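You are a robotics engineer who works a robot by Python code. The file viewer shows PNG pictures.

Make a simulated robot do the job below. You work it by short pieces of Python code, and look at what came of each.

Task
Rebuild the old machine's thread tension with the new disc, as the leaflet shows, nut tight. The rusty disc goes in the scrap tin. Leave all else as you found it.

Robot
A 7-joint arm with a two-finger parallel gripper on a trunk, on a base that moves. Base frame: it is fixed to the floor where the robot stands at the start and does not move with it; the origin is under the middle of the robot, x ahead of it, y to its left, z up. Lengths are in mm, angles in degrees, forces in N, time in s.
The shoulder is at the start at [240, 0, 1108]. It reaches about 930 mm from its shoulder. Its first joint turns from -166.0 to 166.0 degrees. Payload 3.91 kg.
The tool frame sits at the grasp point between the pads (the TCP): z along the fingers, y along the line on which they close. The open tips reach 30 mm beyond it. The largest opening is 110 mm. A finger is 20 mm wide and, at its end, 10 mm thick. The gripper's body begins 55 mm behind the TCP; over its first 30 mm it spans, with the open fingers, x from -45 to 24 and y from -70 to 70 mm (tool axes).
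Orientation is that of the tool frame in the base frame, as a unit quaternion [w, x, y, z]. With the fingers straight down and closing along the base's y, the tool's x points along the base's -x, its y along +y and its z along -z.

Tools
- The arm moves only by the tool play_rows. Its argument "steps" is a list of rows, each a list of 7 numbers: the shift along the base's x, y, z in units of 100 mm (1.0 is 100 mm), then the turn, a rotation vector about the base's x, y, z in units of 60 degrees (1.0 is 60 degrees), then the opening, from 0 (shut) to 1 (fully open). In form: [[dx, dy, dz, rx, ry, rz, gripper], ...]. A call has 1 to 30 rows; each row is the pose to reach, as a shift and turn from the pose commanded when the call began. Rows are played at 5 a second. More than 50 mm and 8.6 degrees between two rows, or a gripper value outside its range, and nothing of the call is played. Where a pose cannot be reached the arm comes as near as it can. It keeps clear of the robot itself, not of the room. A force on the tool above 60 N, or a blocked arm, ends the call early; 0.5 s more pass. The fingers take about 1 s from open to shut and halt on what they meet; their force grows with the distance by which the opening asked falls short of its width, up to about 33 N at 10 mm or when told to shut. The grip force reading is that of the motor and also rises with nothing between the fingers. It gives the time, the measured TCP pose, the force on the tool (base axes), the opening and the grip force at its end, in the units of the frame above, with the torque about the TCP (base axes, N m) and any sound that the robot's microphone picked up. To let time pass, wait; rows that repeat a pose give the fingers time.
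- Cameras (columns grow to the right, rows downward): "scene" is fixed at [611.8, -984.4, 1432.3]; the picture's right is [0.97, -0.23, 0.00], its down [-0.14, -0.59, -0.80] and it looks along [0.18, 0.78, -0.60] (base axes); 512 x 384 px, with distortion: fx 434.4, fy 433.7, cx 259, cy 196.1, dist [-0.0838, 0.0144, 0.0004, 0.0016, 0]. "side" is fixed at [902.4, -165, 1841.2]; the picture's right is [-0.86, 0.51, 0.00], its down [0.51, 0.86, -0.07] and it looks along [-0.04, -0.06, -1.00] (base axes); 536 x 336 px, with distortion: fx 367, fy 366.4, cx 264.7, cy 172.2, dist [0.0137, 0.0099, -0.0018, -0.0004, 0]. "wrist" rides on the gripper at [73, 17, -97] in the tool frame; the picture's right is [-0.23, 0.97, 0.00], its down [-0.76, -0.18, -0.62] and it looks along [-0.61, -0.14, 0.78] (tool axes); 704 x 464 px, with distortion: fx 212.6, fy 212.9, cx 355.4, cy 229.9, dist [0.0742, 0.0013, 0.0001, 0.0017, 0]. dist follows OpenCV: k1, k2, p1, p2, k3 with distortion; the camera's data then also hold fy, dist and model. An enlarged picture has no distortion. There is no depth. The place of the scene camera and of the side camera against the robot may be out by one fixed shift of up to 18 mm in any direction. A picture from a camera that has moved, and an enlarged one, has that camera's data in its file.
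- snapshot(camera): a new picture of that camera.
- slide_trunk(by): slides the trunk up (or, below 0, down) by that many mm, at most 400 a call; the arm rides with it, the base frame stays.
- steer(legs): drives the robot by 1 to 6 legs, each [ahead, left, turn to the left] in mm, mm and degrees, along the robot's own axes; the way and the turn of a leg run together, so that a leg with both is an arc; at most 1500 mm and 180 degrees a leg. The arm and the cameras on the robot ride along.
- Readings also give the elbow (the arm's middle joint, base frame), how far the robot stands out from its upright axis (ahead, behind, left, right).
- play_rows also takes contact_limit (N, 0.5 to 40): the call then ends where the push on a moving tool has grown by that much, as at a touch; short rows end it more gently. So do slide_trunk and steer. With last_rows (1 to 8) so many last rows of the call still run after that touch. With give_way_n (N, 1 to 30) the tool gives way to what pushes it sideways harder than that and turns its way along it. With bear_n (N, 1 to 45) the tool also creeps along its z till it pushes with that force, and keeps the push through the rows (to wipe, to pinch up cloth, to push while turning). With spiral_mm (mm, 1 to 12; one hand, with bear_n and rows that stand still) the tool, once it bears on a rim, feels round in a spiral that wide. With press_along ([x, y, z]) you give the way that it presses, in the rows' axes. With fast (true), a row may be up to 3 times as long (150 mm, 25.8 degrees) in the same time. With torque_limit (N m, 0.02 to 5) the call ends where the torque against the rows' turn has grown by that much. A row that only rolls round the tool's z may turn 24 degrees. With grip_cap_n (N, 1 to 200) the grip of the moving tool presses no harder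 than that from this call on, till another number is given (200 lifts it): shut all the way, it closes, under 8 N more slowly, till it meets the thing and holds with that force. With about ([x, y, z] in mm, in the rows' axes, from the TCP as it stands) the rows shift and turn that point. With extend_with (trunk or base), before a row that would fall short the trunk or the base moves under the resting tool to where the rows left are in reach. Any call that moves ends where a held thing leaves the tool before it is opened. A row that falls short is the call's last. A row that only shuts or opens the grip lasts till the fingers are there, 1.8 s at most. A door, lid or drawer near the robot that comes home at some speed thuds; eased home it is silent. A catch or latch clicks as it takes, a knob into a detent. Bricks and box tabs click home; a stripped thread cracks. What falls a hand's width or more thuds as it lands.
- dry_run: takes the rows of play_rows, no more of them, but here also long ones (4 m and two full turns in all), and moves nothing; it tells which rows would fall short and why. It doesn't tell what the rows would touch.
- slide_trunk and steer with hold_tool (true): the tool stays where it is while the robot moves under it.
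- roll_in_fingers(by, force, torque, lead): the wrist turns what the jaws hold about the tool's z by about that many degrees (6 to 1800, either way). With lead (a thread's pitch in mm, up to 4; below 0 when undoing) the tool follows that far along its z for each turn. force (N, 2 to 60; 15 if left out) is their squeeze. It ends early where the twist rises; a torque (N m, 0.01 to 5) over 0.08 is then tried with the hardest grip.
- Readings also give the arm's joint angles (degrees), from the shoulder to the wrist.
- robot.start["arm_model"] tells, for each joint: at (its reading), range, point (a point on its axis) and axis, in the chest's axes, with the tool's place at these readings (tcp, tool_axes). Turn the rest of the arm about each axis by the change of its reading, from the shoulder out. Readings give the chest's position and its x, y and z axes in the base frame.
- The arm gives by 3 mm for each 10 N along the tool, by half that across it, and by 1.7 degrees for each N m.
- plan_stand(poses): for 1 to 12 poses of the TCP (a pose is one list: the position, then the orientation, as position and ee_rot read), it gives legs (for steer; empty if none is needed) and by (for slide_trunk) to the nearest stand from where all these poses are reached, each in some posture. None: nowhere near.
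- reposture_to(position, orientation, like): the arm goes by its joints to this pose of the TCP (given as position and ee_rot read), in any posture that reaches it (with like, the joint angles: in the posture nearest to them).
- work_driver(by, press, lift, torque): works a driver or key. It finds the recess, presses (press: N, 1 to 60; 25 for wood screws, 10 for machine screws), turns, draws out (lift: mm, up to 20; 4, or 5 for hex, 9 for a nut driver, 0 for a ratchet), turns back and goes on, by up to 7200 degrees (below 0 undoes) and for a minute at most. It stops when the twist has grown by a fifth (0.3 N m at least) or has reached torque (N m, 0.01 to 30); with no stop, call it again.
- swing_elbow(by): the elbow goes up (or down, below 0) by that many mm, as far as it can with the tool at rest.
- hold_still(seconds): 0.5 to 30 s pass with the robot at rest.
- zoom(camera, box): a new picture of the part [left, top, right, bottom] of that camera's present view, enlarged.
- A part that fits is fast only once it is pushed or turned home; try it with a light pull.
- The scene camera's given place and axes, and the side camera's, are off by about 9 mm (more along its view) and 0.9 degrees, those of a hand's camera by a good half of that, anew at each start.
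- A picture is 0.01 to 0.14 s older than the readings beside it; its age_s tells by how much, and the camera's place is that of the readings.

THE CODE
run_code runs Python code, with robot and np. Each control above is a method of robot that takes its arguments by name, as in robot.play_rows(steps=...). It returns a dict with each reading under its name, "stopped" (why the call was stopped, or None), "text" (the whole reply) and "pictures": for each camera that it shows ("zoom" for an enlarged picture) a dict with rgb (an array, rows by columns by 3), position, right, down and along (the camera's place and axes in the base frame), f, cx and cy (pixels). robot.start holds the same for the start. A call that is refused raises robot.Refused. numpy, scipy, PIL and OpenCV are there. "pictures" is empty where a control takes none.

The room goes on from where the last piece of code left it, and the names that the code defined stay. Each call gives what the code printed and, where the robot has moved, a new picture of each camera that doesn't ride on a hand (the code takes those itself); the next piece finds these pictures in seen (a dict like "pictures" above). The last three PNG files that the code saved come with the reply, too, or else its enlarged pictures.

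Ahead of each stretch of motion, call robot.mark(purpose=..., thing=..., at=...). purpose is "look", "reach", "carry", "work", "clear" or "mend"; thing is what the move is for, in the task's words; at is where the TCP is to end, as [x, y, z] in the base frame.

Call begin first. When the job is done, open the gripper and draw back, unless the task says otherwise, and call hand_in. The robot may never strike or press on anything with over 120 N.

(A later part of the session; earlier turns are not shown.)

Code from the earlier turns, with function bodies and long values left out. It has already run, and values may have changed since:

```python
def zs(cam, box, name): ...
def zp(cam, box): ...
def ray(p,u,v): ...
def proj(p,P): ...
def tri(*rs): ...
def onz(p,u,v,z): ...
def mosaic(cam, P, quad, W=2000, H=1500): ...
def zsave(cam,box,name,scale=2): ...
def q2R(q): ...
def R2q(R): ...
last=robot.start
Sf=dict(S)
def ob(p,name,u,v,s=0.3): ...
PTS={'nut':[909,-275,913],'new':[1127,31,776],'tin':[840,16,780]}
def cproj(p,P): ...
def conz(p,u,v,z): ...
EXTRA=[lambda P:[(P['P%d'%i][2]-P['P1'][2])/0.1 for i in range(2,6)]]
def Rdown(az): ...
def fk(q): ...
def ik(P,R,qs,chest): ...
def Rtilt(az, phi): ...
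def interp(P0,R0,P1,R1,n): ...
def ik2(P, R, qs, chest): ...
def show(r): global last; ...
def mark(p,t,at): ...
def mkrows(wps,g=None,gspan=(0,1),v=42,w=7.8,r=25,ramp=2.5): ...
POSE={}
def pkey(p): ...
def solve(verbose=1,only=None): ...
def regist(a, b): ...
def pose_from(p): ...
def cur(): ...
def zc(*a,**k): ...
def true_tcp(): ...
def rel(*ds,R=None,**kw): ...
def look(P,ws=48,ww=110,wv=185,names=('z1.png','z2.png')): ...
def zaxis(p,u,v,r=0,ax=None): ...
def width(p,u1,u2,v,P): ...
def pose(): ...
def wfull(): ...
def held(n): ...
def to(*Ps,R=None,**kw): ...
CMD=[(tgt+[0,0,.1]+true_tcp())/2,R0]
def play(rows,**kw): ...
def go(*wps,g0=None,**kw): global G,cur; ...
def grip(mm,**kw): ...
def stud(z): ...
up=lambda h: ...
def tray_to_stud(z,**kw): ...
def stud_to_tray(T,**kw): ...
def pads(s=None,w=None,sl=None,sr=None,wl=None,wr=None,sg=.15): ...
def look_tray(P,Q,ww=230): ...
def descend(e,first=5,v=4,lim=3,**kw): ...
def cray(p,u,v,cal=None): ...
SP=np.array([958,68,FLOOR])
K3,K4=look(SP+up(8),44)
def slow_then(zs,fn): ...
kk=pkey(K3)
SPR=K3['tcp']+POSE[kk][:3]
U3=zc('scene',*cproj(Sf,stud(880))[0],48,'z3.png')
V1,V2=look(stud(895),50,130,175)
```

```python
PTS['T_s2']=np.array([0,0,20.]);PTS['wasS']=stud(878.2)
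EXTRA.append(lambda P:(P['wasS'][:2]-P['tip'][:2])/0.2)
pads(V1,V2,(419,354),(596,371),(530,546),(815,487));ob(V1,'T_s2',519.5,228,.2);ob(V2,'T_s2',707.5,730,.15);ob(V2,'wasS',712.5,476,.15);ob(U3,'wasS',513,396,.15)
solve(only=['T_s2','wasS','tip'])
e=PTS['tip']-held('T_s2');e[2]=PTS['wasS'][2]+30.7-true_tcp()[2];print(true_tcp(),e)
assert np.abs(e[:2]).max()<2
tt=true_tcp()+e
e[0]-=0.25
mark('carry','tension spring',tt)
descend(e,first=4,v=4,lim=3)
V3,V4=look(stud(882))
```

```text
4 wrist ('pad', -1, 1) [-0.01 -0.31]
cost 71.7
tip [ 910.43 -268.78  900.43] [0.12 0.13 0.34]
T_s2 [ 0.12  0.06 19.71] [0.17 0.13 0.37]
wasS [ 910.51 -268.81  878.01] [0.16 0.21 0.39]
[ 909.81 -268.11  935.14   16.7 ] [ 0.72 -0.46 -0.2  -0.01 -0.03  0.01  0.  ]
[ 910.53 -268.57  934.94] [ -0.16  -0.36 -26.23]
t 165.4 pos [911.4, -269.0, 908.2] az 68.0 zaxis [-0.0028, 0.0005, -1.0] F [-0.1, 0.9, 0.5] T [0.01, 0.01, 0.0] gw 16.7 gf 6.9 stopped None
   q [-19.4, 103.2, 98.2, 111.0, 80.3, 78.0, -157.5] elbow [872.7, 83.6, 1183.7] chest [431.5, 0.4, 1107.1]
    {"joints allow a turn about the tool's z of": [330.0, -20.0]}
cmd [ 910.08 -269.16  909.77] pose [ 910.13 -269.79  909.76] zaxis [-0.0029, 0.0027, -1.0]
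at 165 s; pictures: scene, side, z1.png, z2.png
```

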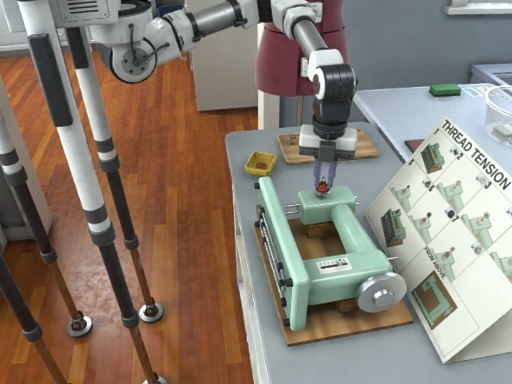

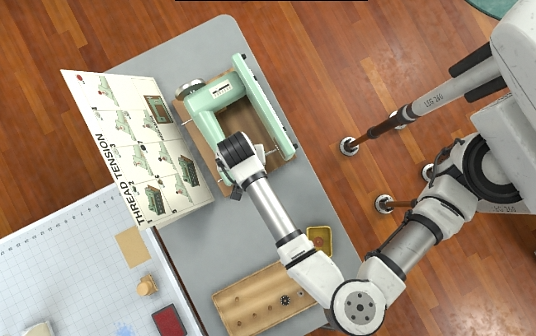

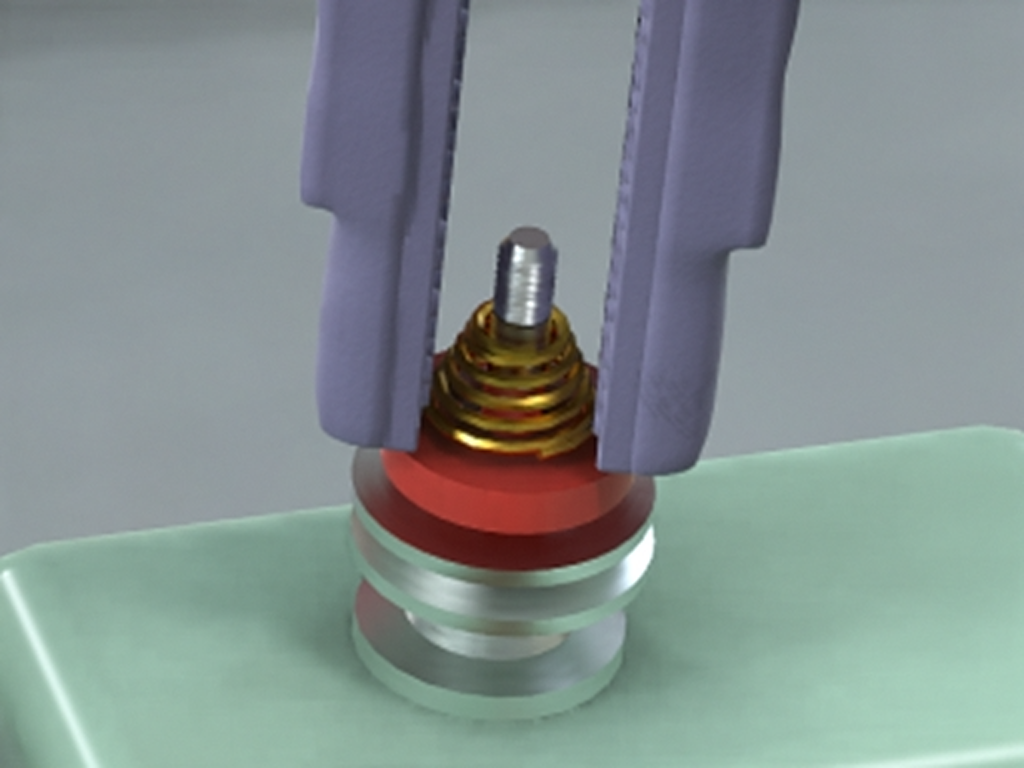

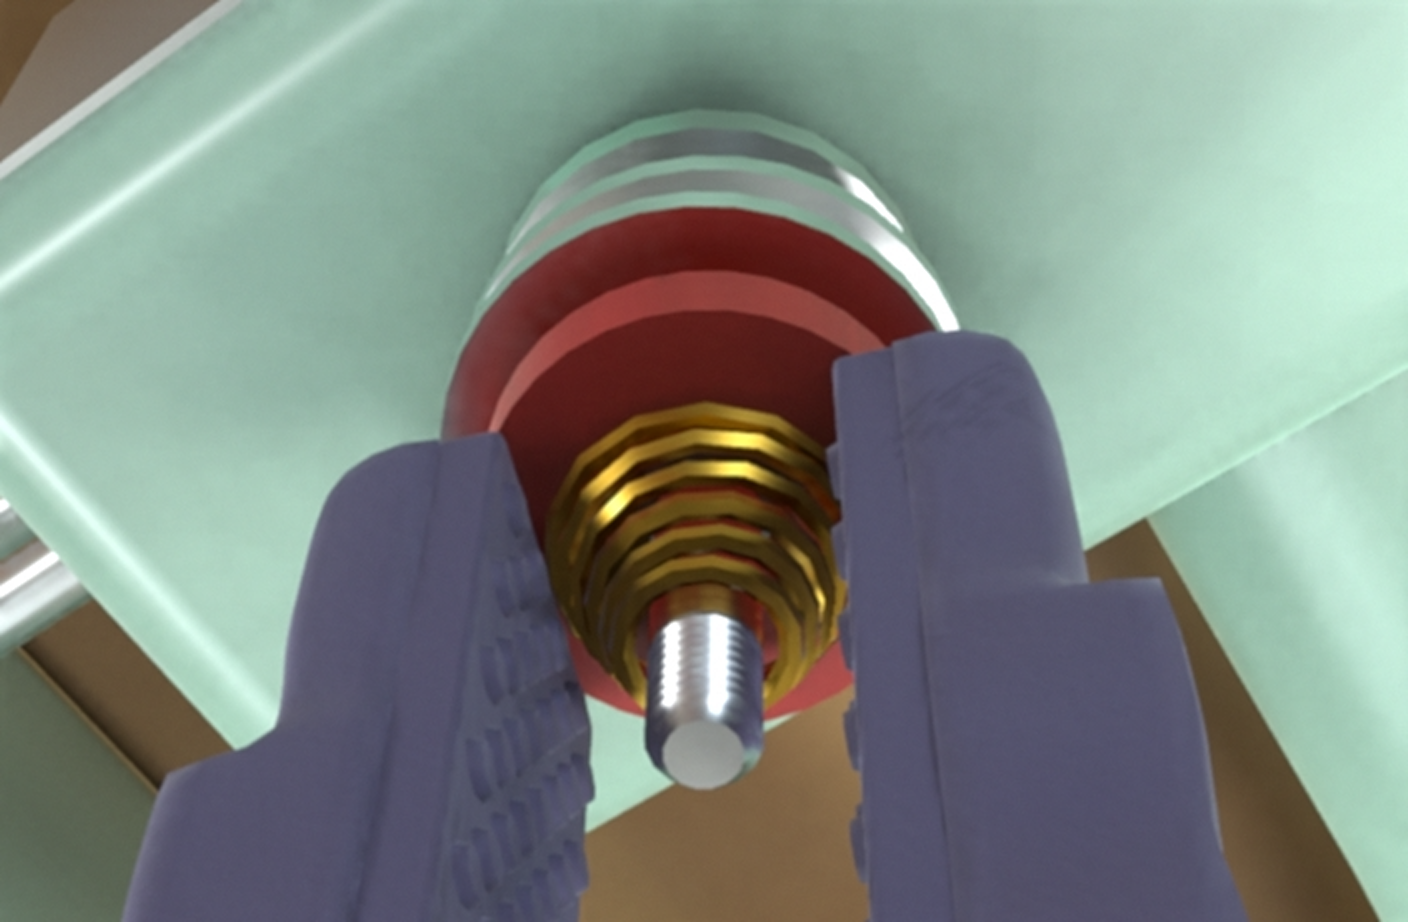

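```python
pads(V3,V4,(416,452),(597,469),(502,431),(832,361));ob(V4,'tip',703,754,.1)
solve(only=['tip']);CMD[0]=true_tcp();print(CMD[0])
mark('clear','tension spring',CMD[0])
grip(36)
tgt=PTS['P2']+[0.4,-0.5,25.7]
mark('reach','tension dial',tgt)
play(stud_to_tray(tgt))
W1,W2=look(PTS['P2']+up(10),44)
W3=zc('scene',*cproj(Sf,stud(882))[0],48,'z3.png')
```

```text
4 wrist ('pad', -1, 1) [-0.01 -0.3 ]
cost 73.6
tip [ 910.41 -268.83  900.44] [0.12 0.13 0.33]
[ 910.13 -269.79  909.76   16.7 ] [ 0.23  0.76  0.1   0.01 -0.    0.   -0.21]
[ 910.36 -269.03  909.86]
t 166.2 pos [911.4, -269.1, 908.1] az 68.0 zaxis [-0.0028, 0.0005, -1.0] F [-0.4, 0.5, 0.6] T [-0.03, 0.01, 0.02] gw 35.5 gf 0.0 stopped None
   q [-19.3, 103.2, 98.2, 111.0, 80.3, 78.0, -157.5] elbow [872.7, 83.6, 1183.7] chest [431.5, 0.4, 1107.1]
    {'mean force': [0.21, 0.08, -0.02], "joints allow a turn about the tool's z of": [330.0, -20.0]}
cmd [ 910.36 -269.03  909.86] pose [ 910.03 -269.89  909.66] zaxis [-0.0028, 0.0026, -1.0]
t 169.9 pos [1011.1, 124.6, 778.7] az 68.0 zaxis [-0.0028, 0.0005, -1.0] F [-0.5, -0.2, -0.4] T [-0.01, -0.01, 0.0] gw 35.5 gf 0.0 stopped None
   q [-63.5, 90.5, 108.4, 101.1, 93.2, 72.0, -106.0] elbow [721.5, 305.1, 1099.1] chest [431.2, 0.3, 1106.8]
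    {"joints allow a turn about the tool's z of": [270.0, -80.0]}
cmd [1011.36  124.83  780.25] pose [1011.04  124.55  779.45] zaxis [-0.0024, 0.0025, -1.0]
at 170 s; pictures: scene, side, z1.png, z2.png, z3.png
```

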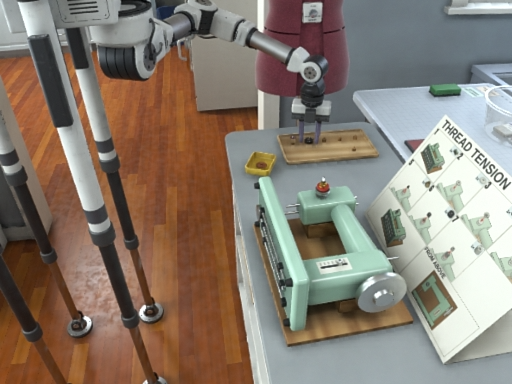

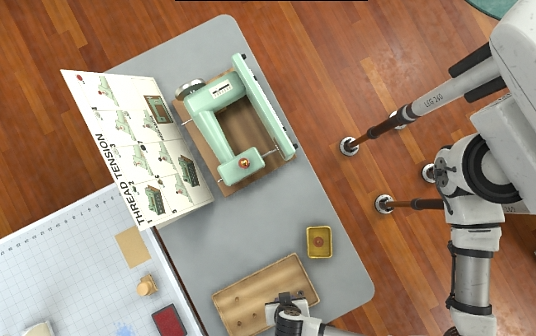

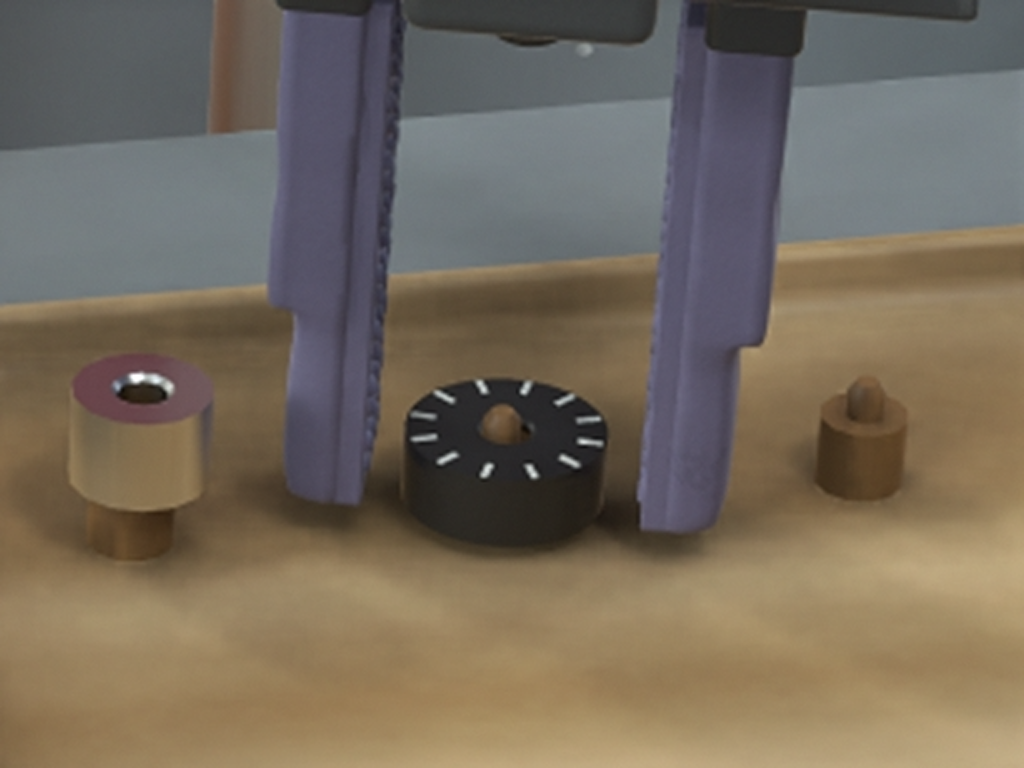

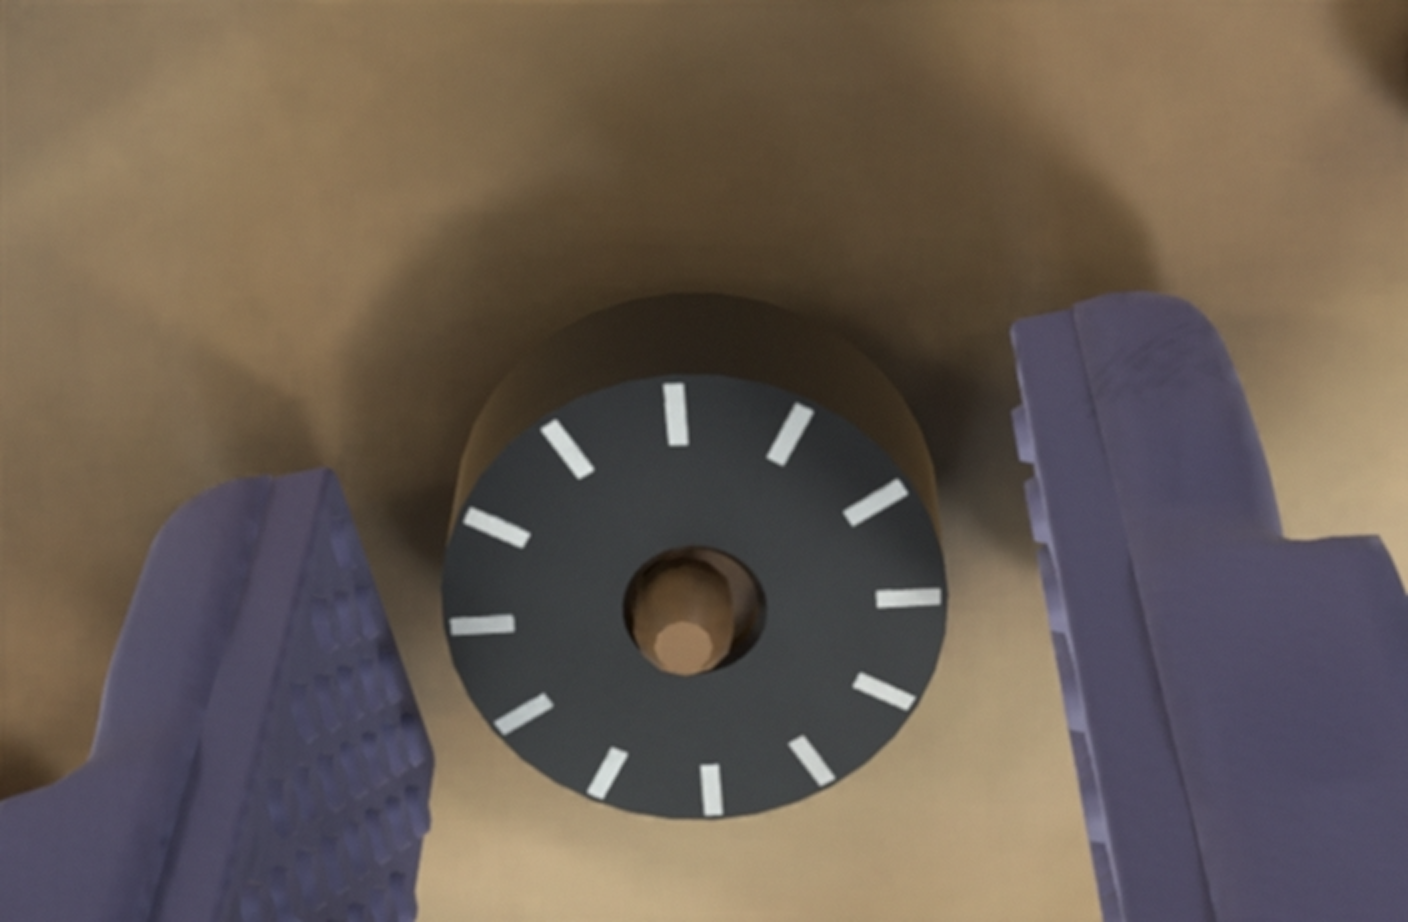

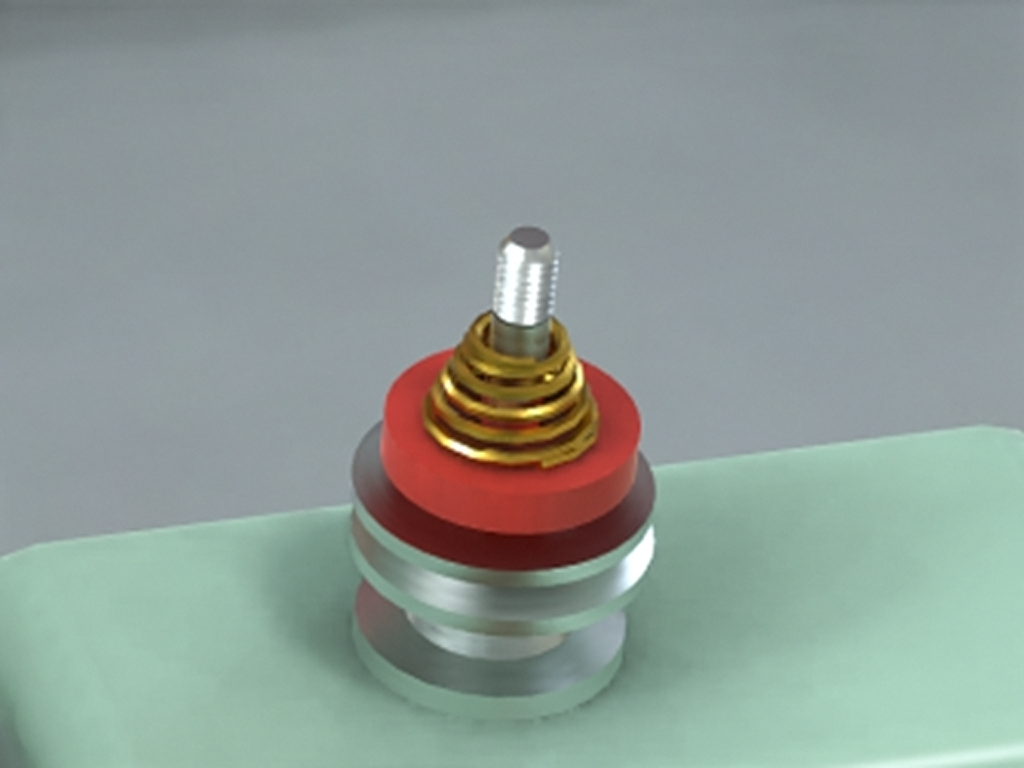

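```python
PTS['dialP']=PTS['P2']+up(2)
pads(W1,W2,(359,505),(641,529),(330,466),(1010,322),sg=.2);ob(W1,'dialP',506.5,428.5,.2);ob(W2,'dialP',695,611.5,.1)
solve(only=['dialP']);e=PTS['dialP']-true_tcp();print(true_tcp(),e)
CMD[0]=true_tcp()
d=[-0.008,0.006,0,0,0,0]
mark('reach','tension dial',CMD[0]+np.array(d[:3])*100)
play([d+[31/110],d+[0]],grip_cap_n=8)
assert 24<last['grip_width']<28
mark('carry','tension dial',stud(914))
play(slow_then([2,7,14],lambda:tray_to_stud(936)))
X1,X2=look(stud(895),50,130,175)
```

```text
4 wrist ('pad', -1, 1) [-0.01 -0.31]
cost 74.8
dialP [1011.18  125.18  756.68] [0.25 0.44 0.45]
[1011.04  124.55  779.45   35.5 ] [ 0.33 -0.24 -0.18 -0.   -0.01  0.    0.19]
[1011.36  124.31  779.28] [ -0.18   0.87 -22.6 ]
t 171.1 pos [1010.5, 125.1, 778.2] az 68.0 zaxis [-0.0017, -0.0011, -1.0] F [0.4, 0.0, -0.2] T [-0.02, 0.03, 0.0] gw 26.4 gf 8.5 stopped None
   q [-63.7, 90.5, 108.5, 101.3, 93.3, 71.9, -105.9] elbow [722.9, 310.6, 1098.4] chest [431.2, 0.3, 1106.8]
    {"joints allow a turn about the tool's z of": [270.0, -80.0]}
cmd [1010.56  124.91  779.28] pose [1010.5   125.79  779.26] zaxis [-0.0005, 0.0027, -1.0]
t 175.4 pos [910.2, -267.5, 937.1] az 68.0 zaxis [-0.0017, -0.0011, -1.0] F [-0.1, -0.5, -0.3] T [-0.02, 0.04, 0.01] gw 26.4 gf 8.3 stopped None
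   q [-20.2, 105.8, 95.7, 111.1, 77.0, 79.4, -156.9] elbow [869.0, 84.6, 1201.1] chest [431.2, 0.3, 1107.0]
    {"joints allow a turn about the tool's z of": [330.0, -20.0]}
cmd [ 910.43 -268.82  936.  ] pose [ 909.18 -266.84  937.2 ] zaxis [-0.0026, 0.0034, -1.0]
at 175 s; pictures: scene, side, z1.png, z2.png
```

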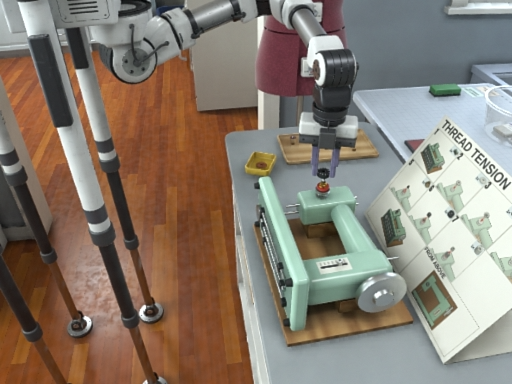

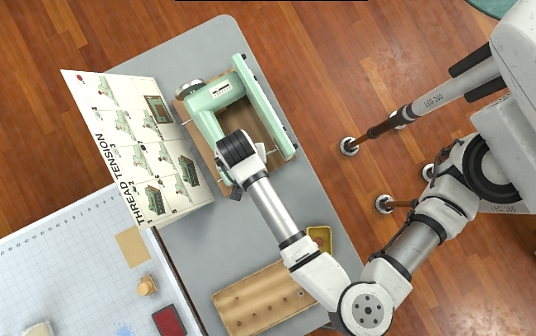

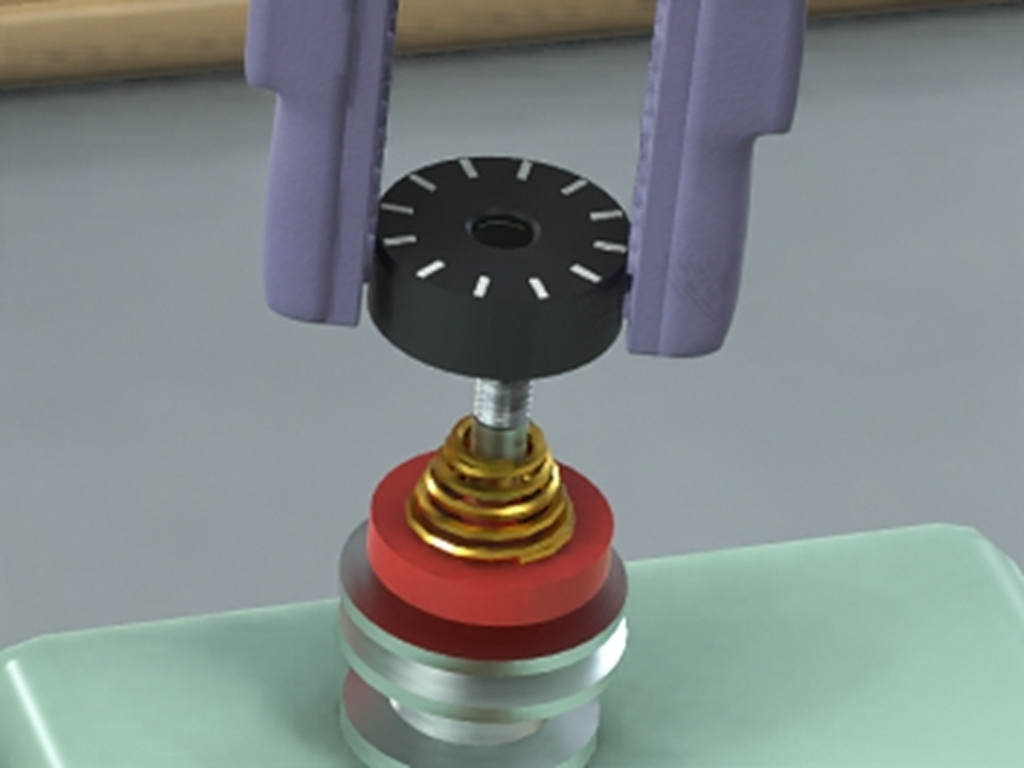

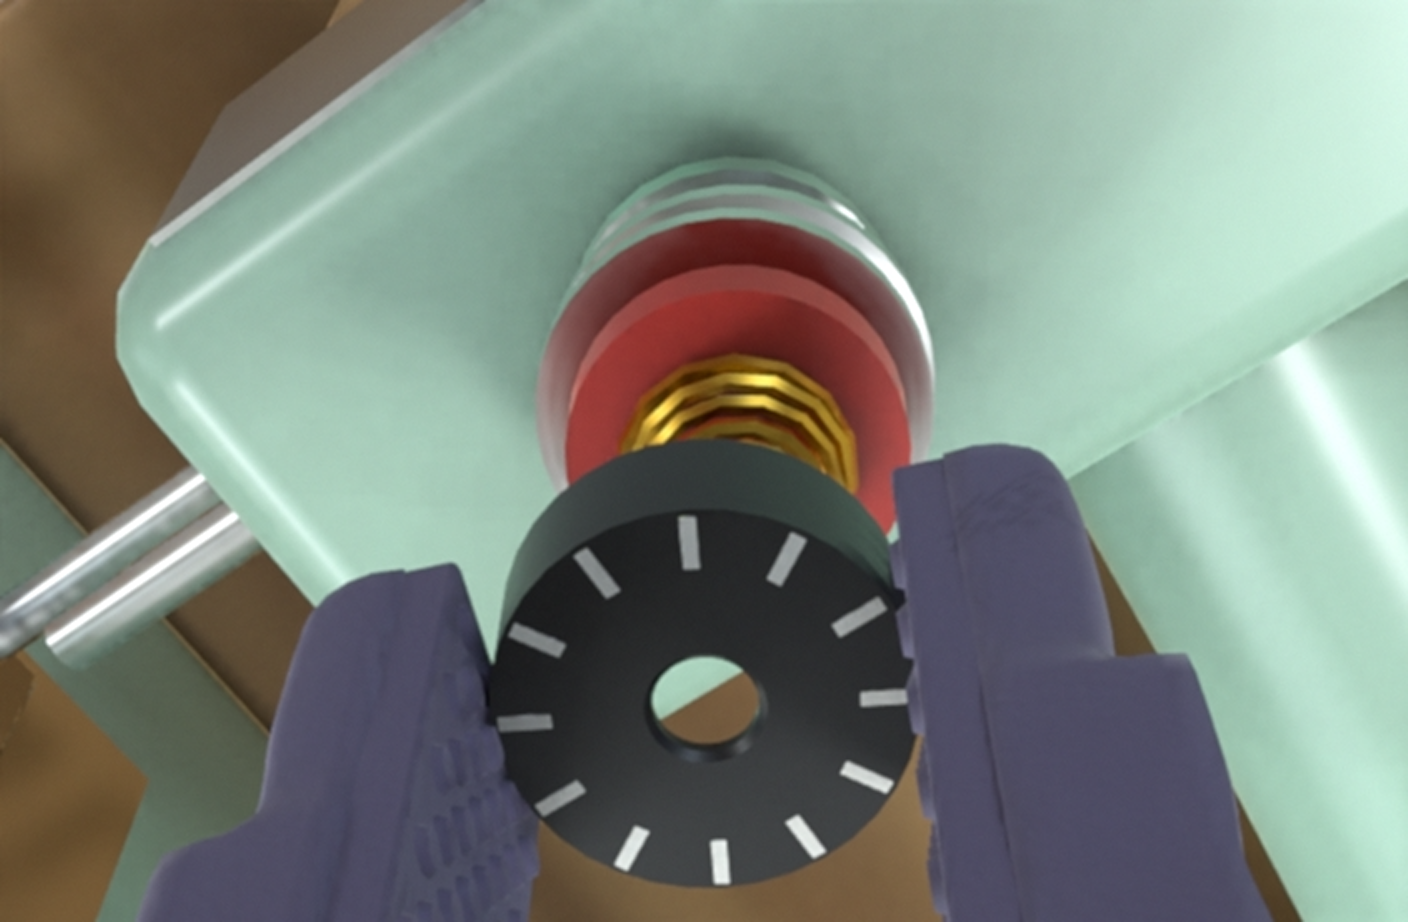

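```python
PTS['T_d2']=np.array([0,0,22.6])
pads(X1,X2,(357,326),(628,352),(456,562),(892,469));ob(X1,'T_d2',503.5,228,.15);ob(X2,'T_d2',705.5,710,.1);ob(X2,'wasS',738.5,462.8,.2)
solve(only=['T_d2','tip'])
e=np.array([*PTS['tip'][:2],890.6])-held('T_d2');print(true_tcp(),e)
assert np.abs(e[:2]).max()<2.6
tt=true_tcp()+e
mark('carry','tension dial',tt)
descend(e,first=5,v=4,lim=3)
X3,X4=look(stud(885))
```

```text
4 wrist ('pad', -1, 1) [-0.01 -0.31]
cost 75.9
tip [ 910.42 -268.79  900.44] [0.12 0.13 0.33]
T_d2 [-0.06 -0.02 22.52] [0.13 0.09 0.35]
[ 909.18 -266.84  937.2    26.4 ] [-0.02 -0.52  0.08 -0.02  0.01 -0.    0.06]
[ 909.16 -267.36  937.29] [  1.36  -1.47 -24.17]
t 177.2 pos [910.6, -269.1, 923.1] az 68.0 zaxis [-0.0017, -0.0011, -1.0] F [-0.7, 0.6, 0.2] T [0.04, 0.05, 0.01] gw 26.4 gf 8.4 stopped stopped in row 6: the force on the tool changed by as much as was asked; the commanded pose now lies on the row's line, as far along as the tool got
   q [-19.5, 104.9, 97.2, 110.8, 78.3, 78.4, -157.0] elbow [873.8, 85.5, 1194.7] chest [431.2, 0.3, 1106.9]
    {"joints allow a turn about the tool's z of": [330.0, -20.0], 'stopped in row 6': "the force on the tool changed by as much as was asked; the commanded pose now lies on the row's line, as far along as the tool got"}
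cmd [ 910.88 -269.53  923.94] pose [ 910.88 -269.53  923.94] zaxis [-0.0004, 0.0013, -1.0]
at 177 s; pictures: scene, side, z1.png, z2.png
```

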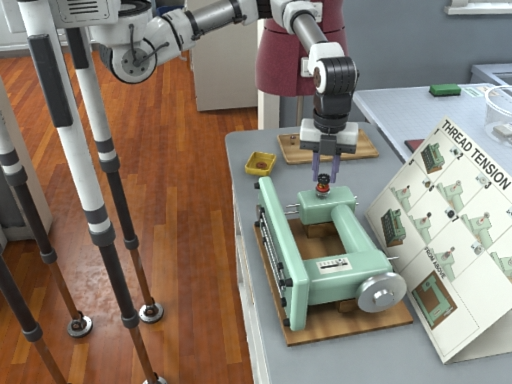

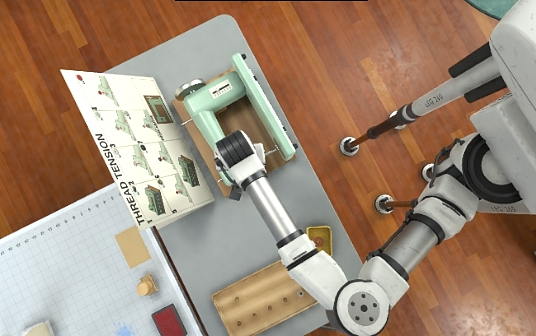

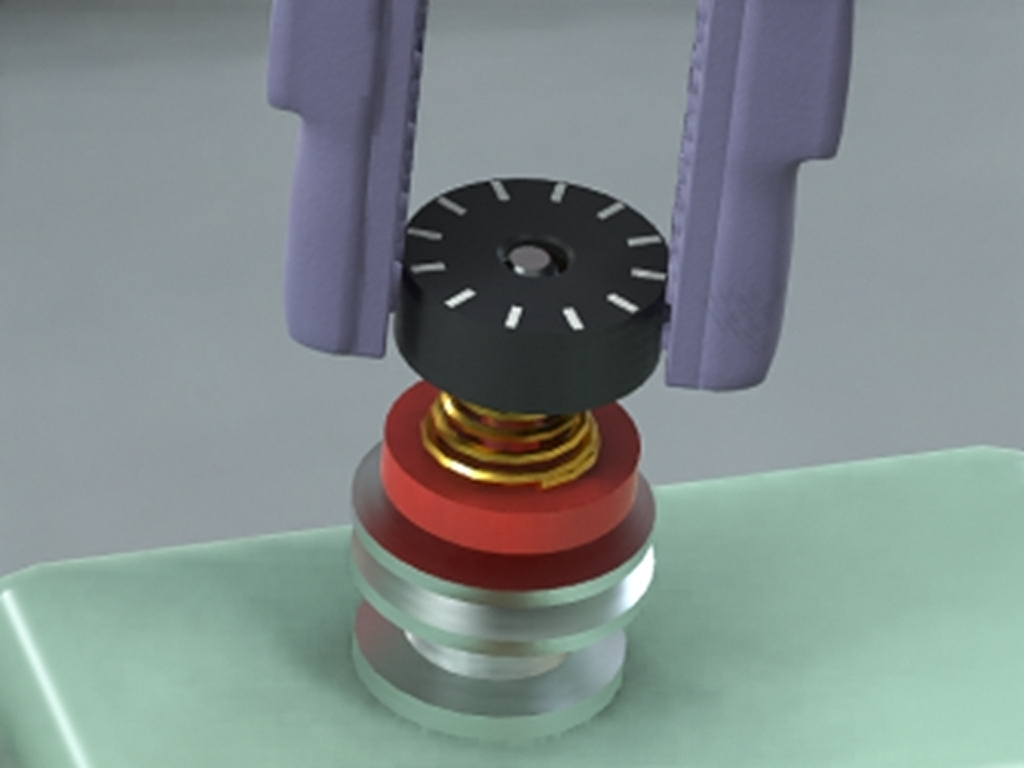

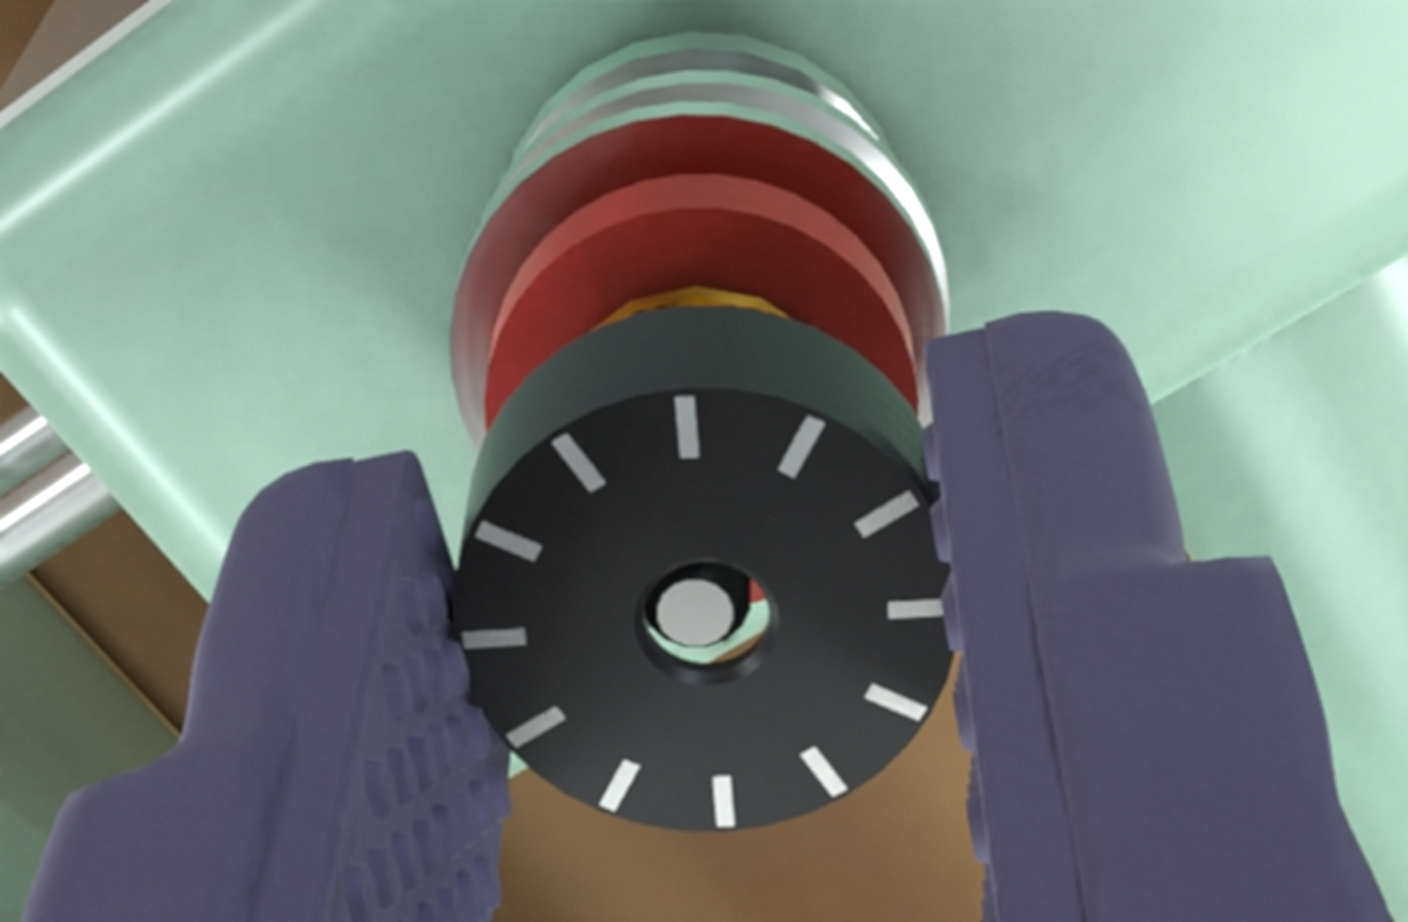

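```python
pads(X3,X4,(383,359),(666,387),(412,449),(923,339));ob(X4,'tip',695,612,.1);ob(X4,'T_d2',706,623,.1);ob(X3,'T_d2',536,254.5,.15)
solve(only=['T_d2','tip'])
e=np.array([*PTS['tip'][:2],890.6])-held('T_d2');print(true_tcp(),e)
CMD[0]=true_tcp()
mark('carry','tension dial',CMD[0]+e)
descend(e,first=0.3,v=3,lim=5)
X5,X6=look(stud(885))
```

```text
4 wrist ('pad', -1, 1) [-0.01 -0.31]
cost 77.5
tip [ 910.42 -268.8   900.46] [0.12 0.12 0.33]
T_d2 [-0.02 -0.01 22.45] [0.09 0.06 0.32]
[ 910.88 -269.53  923.94   26.4 ] [-0.11  0.14 -0.34  0.01  0.01 -0.01  0.03]
[ 910.77 -269.4   923.6 ] [ -0.33   0.58 -10.55]
t 178.5 pos [911.1, -269.0, 913.4] az 68.0 zaxis [-0.0017, -0.0011, -1.0] F [1.1, 0.0, 1.1] T [0.0, 0.03, -0.05] gw 26.4 gf 8.8 stopped None
   q [-19.3, 104.2, 98.3, 110.9, 79.4, 77.5, -157.2] elbow [874.6, 82.5, 1189.5] chest [431.1, 0.3, 1107.0]
    {"joints allow a turn about the tool's z of": [330.0, -20.0]}
cmd [ 910.45 -268.82  913.05] pose [ 911.37 -268.73  913.04] zaxis [-0.0028, 0.0014, -1.0]
at 178 s; pictures: scene, side, z1.png, z2.png
```

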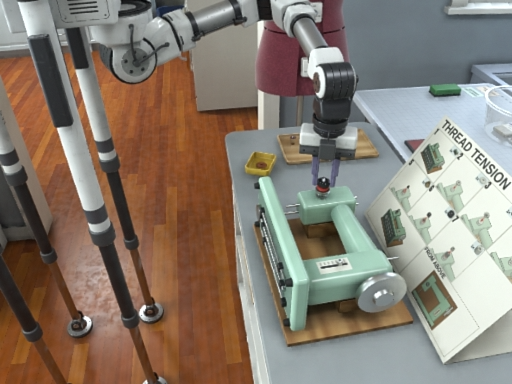

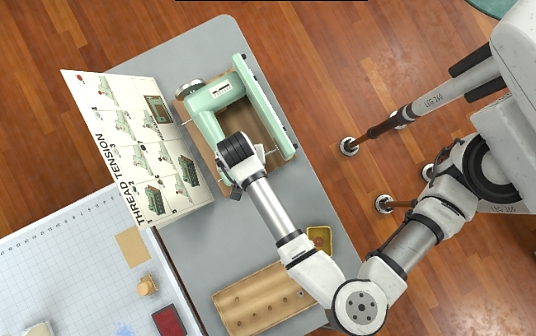

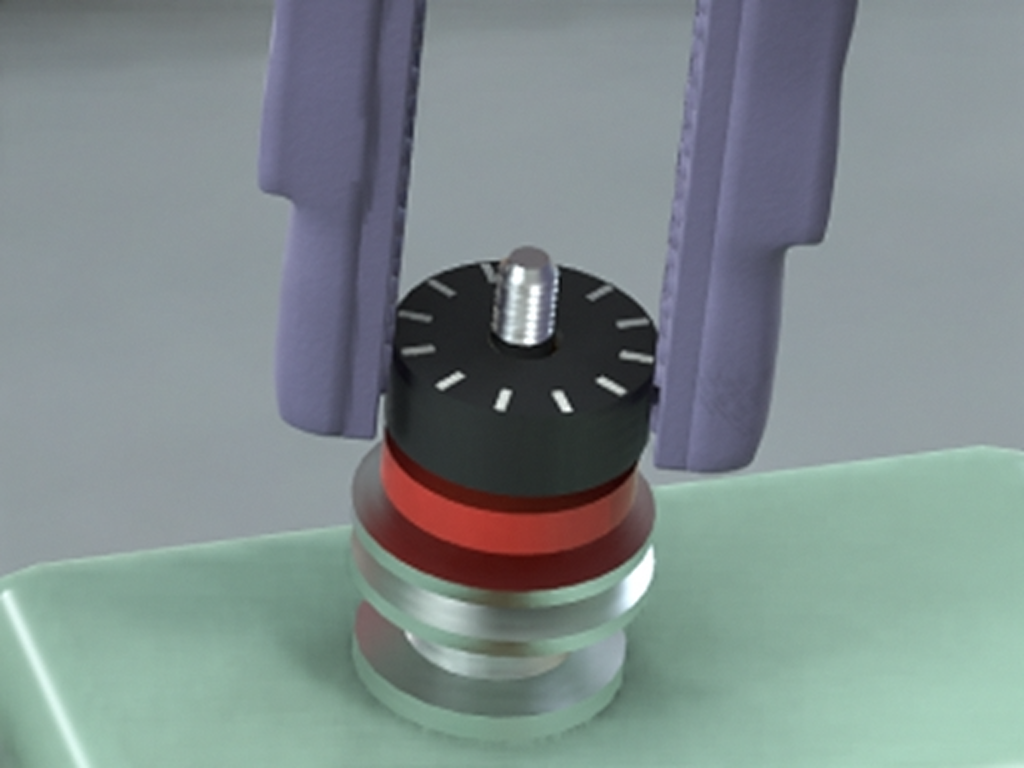

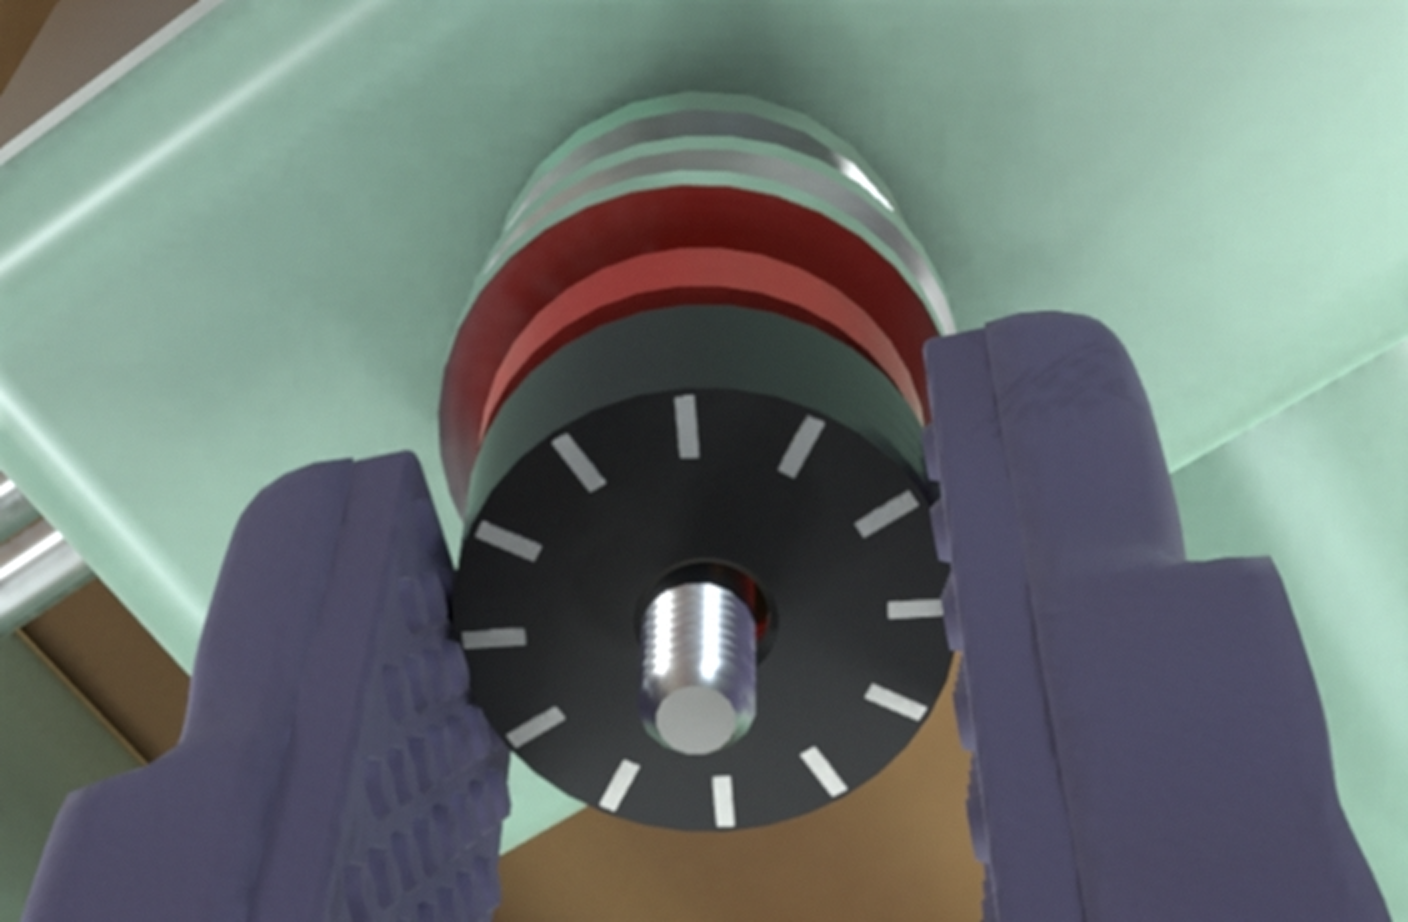

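```python
CMD[0]=np.array([910.8,-269.0,913.1])
mark('clear','tension dial',CMD[0])
grip(34)
tgt=PTS['nutP']+[-0.4,0,21.5]
mark('reach','thread tension nut',tgt)
play(stud_to_tray(tgt,g=28,gspan=(.4,.7)))
Y1,Y2=look(PTS['P1']+up(14),44)
Y3=zc('scene',*cproj(Sf,stud(885))[0],48,'z3.png')
```

```text
t 179.0 pos [911.1, -268.9, 913.4] az 68.0 zaxis [-0.0017, -0.0011, -1.0] F [-0.3, 0.6, 0.0] T [-0.04, 0.0, 0.01] gw 34.4 gf 0.0 stopped None
   q [-19.4, 104.2, 98.3, 111.0, 79.4, 77.5, -157.3] elbow [874.6, 82.5, 1189.5] chest [431.2, 0.3, 1106.9]
    {'mean force': [-0.43, 0.06, 0.51], "joints allow a turn about the tool's z of": [330.0, -20.0]}
cmd [ 910.8 -269.   913.1] pose [ 911.28 -268.64  913.04] zaxis [-0.0027, 0.0014, -1.0]
t 182.6 pos [962.4, 128.8, 787.6] az 67.8 zaxis [-0.0078, 0.0044, -1.0] F [-0.6, -0.1, -0.4] T [-0.01, 0.02, -0.04] gw 28.4 gf 0.1 stopped None
   q [-69.9, 92.7, 109.2, 111.1, 94.5, 71.6, -109.2] elbow [686.0, 328.4, 1113.1] chest [431.3, 0.3, 1106.6]
    {"joints allow a turn about the tool's z of": [280.0, -60.0]}
cmd [961.34 128.2  788.91] pose [961.27 128.49 787.17] zaxis [-0.0076, 0.0059, -1.0]
at 183 s; pictures: scene, side, z1.png, z2.png, z3.png
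```

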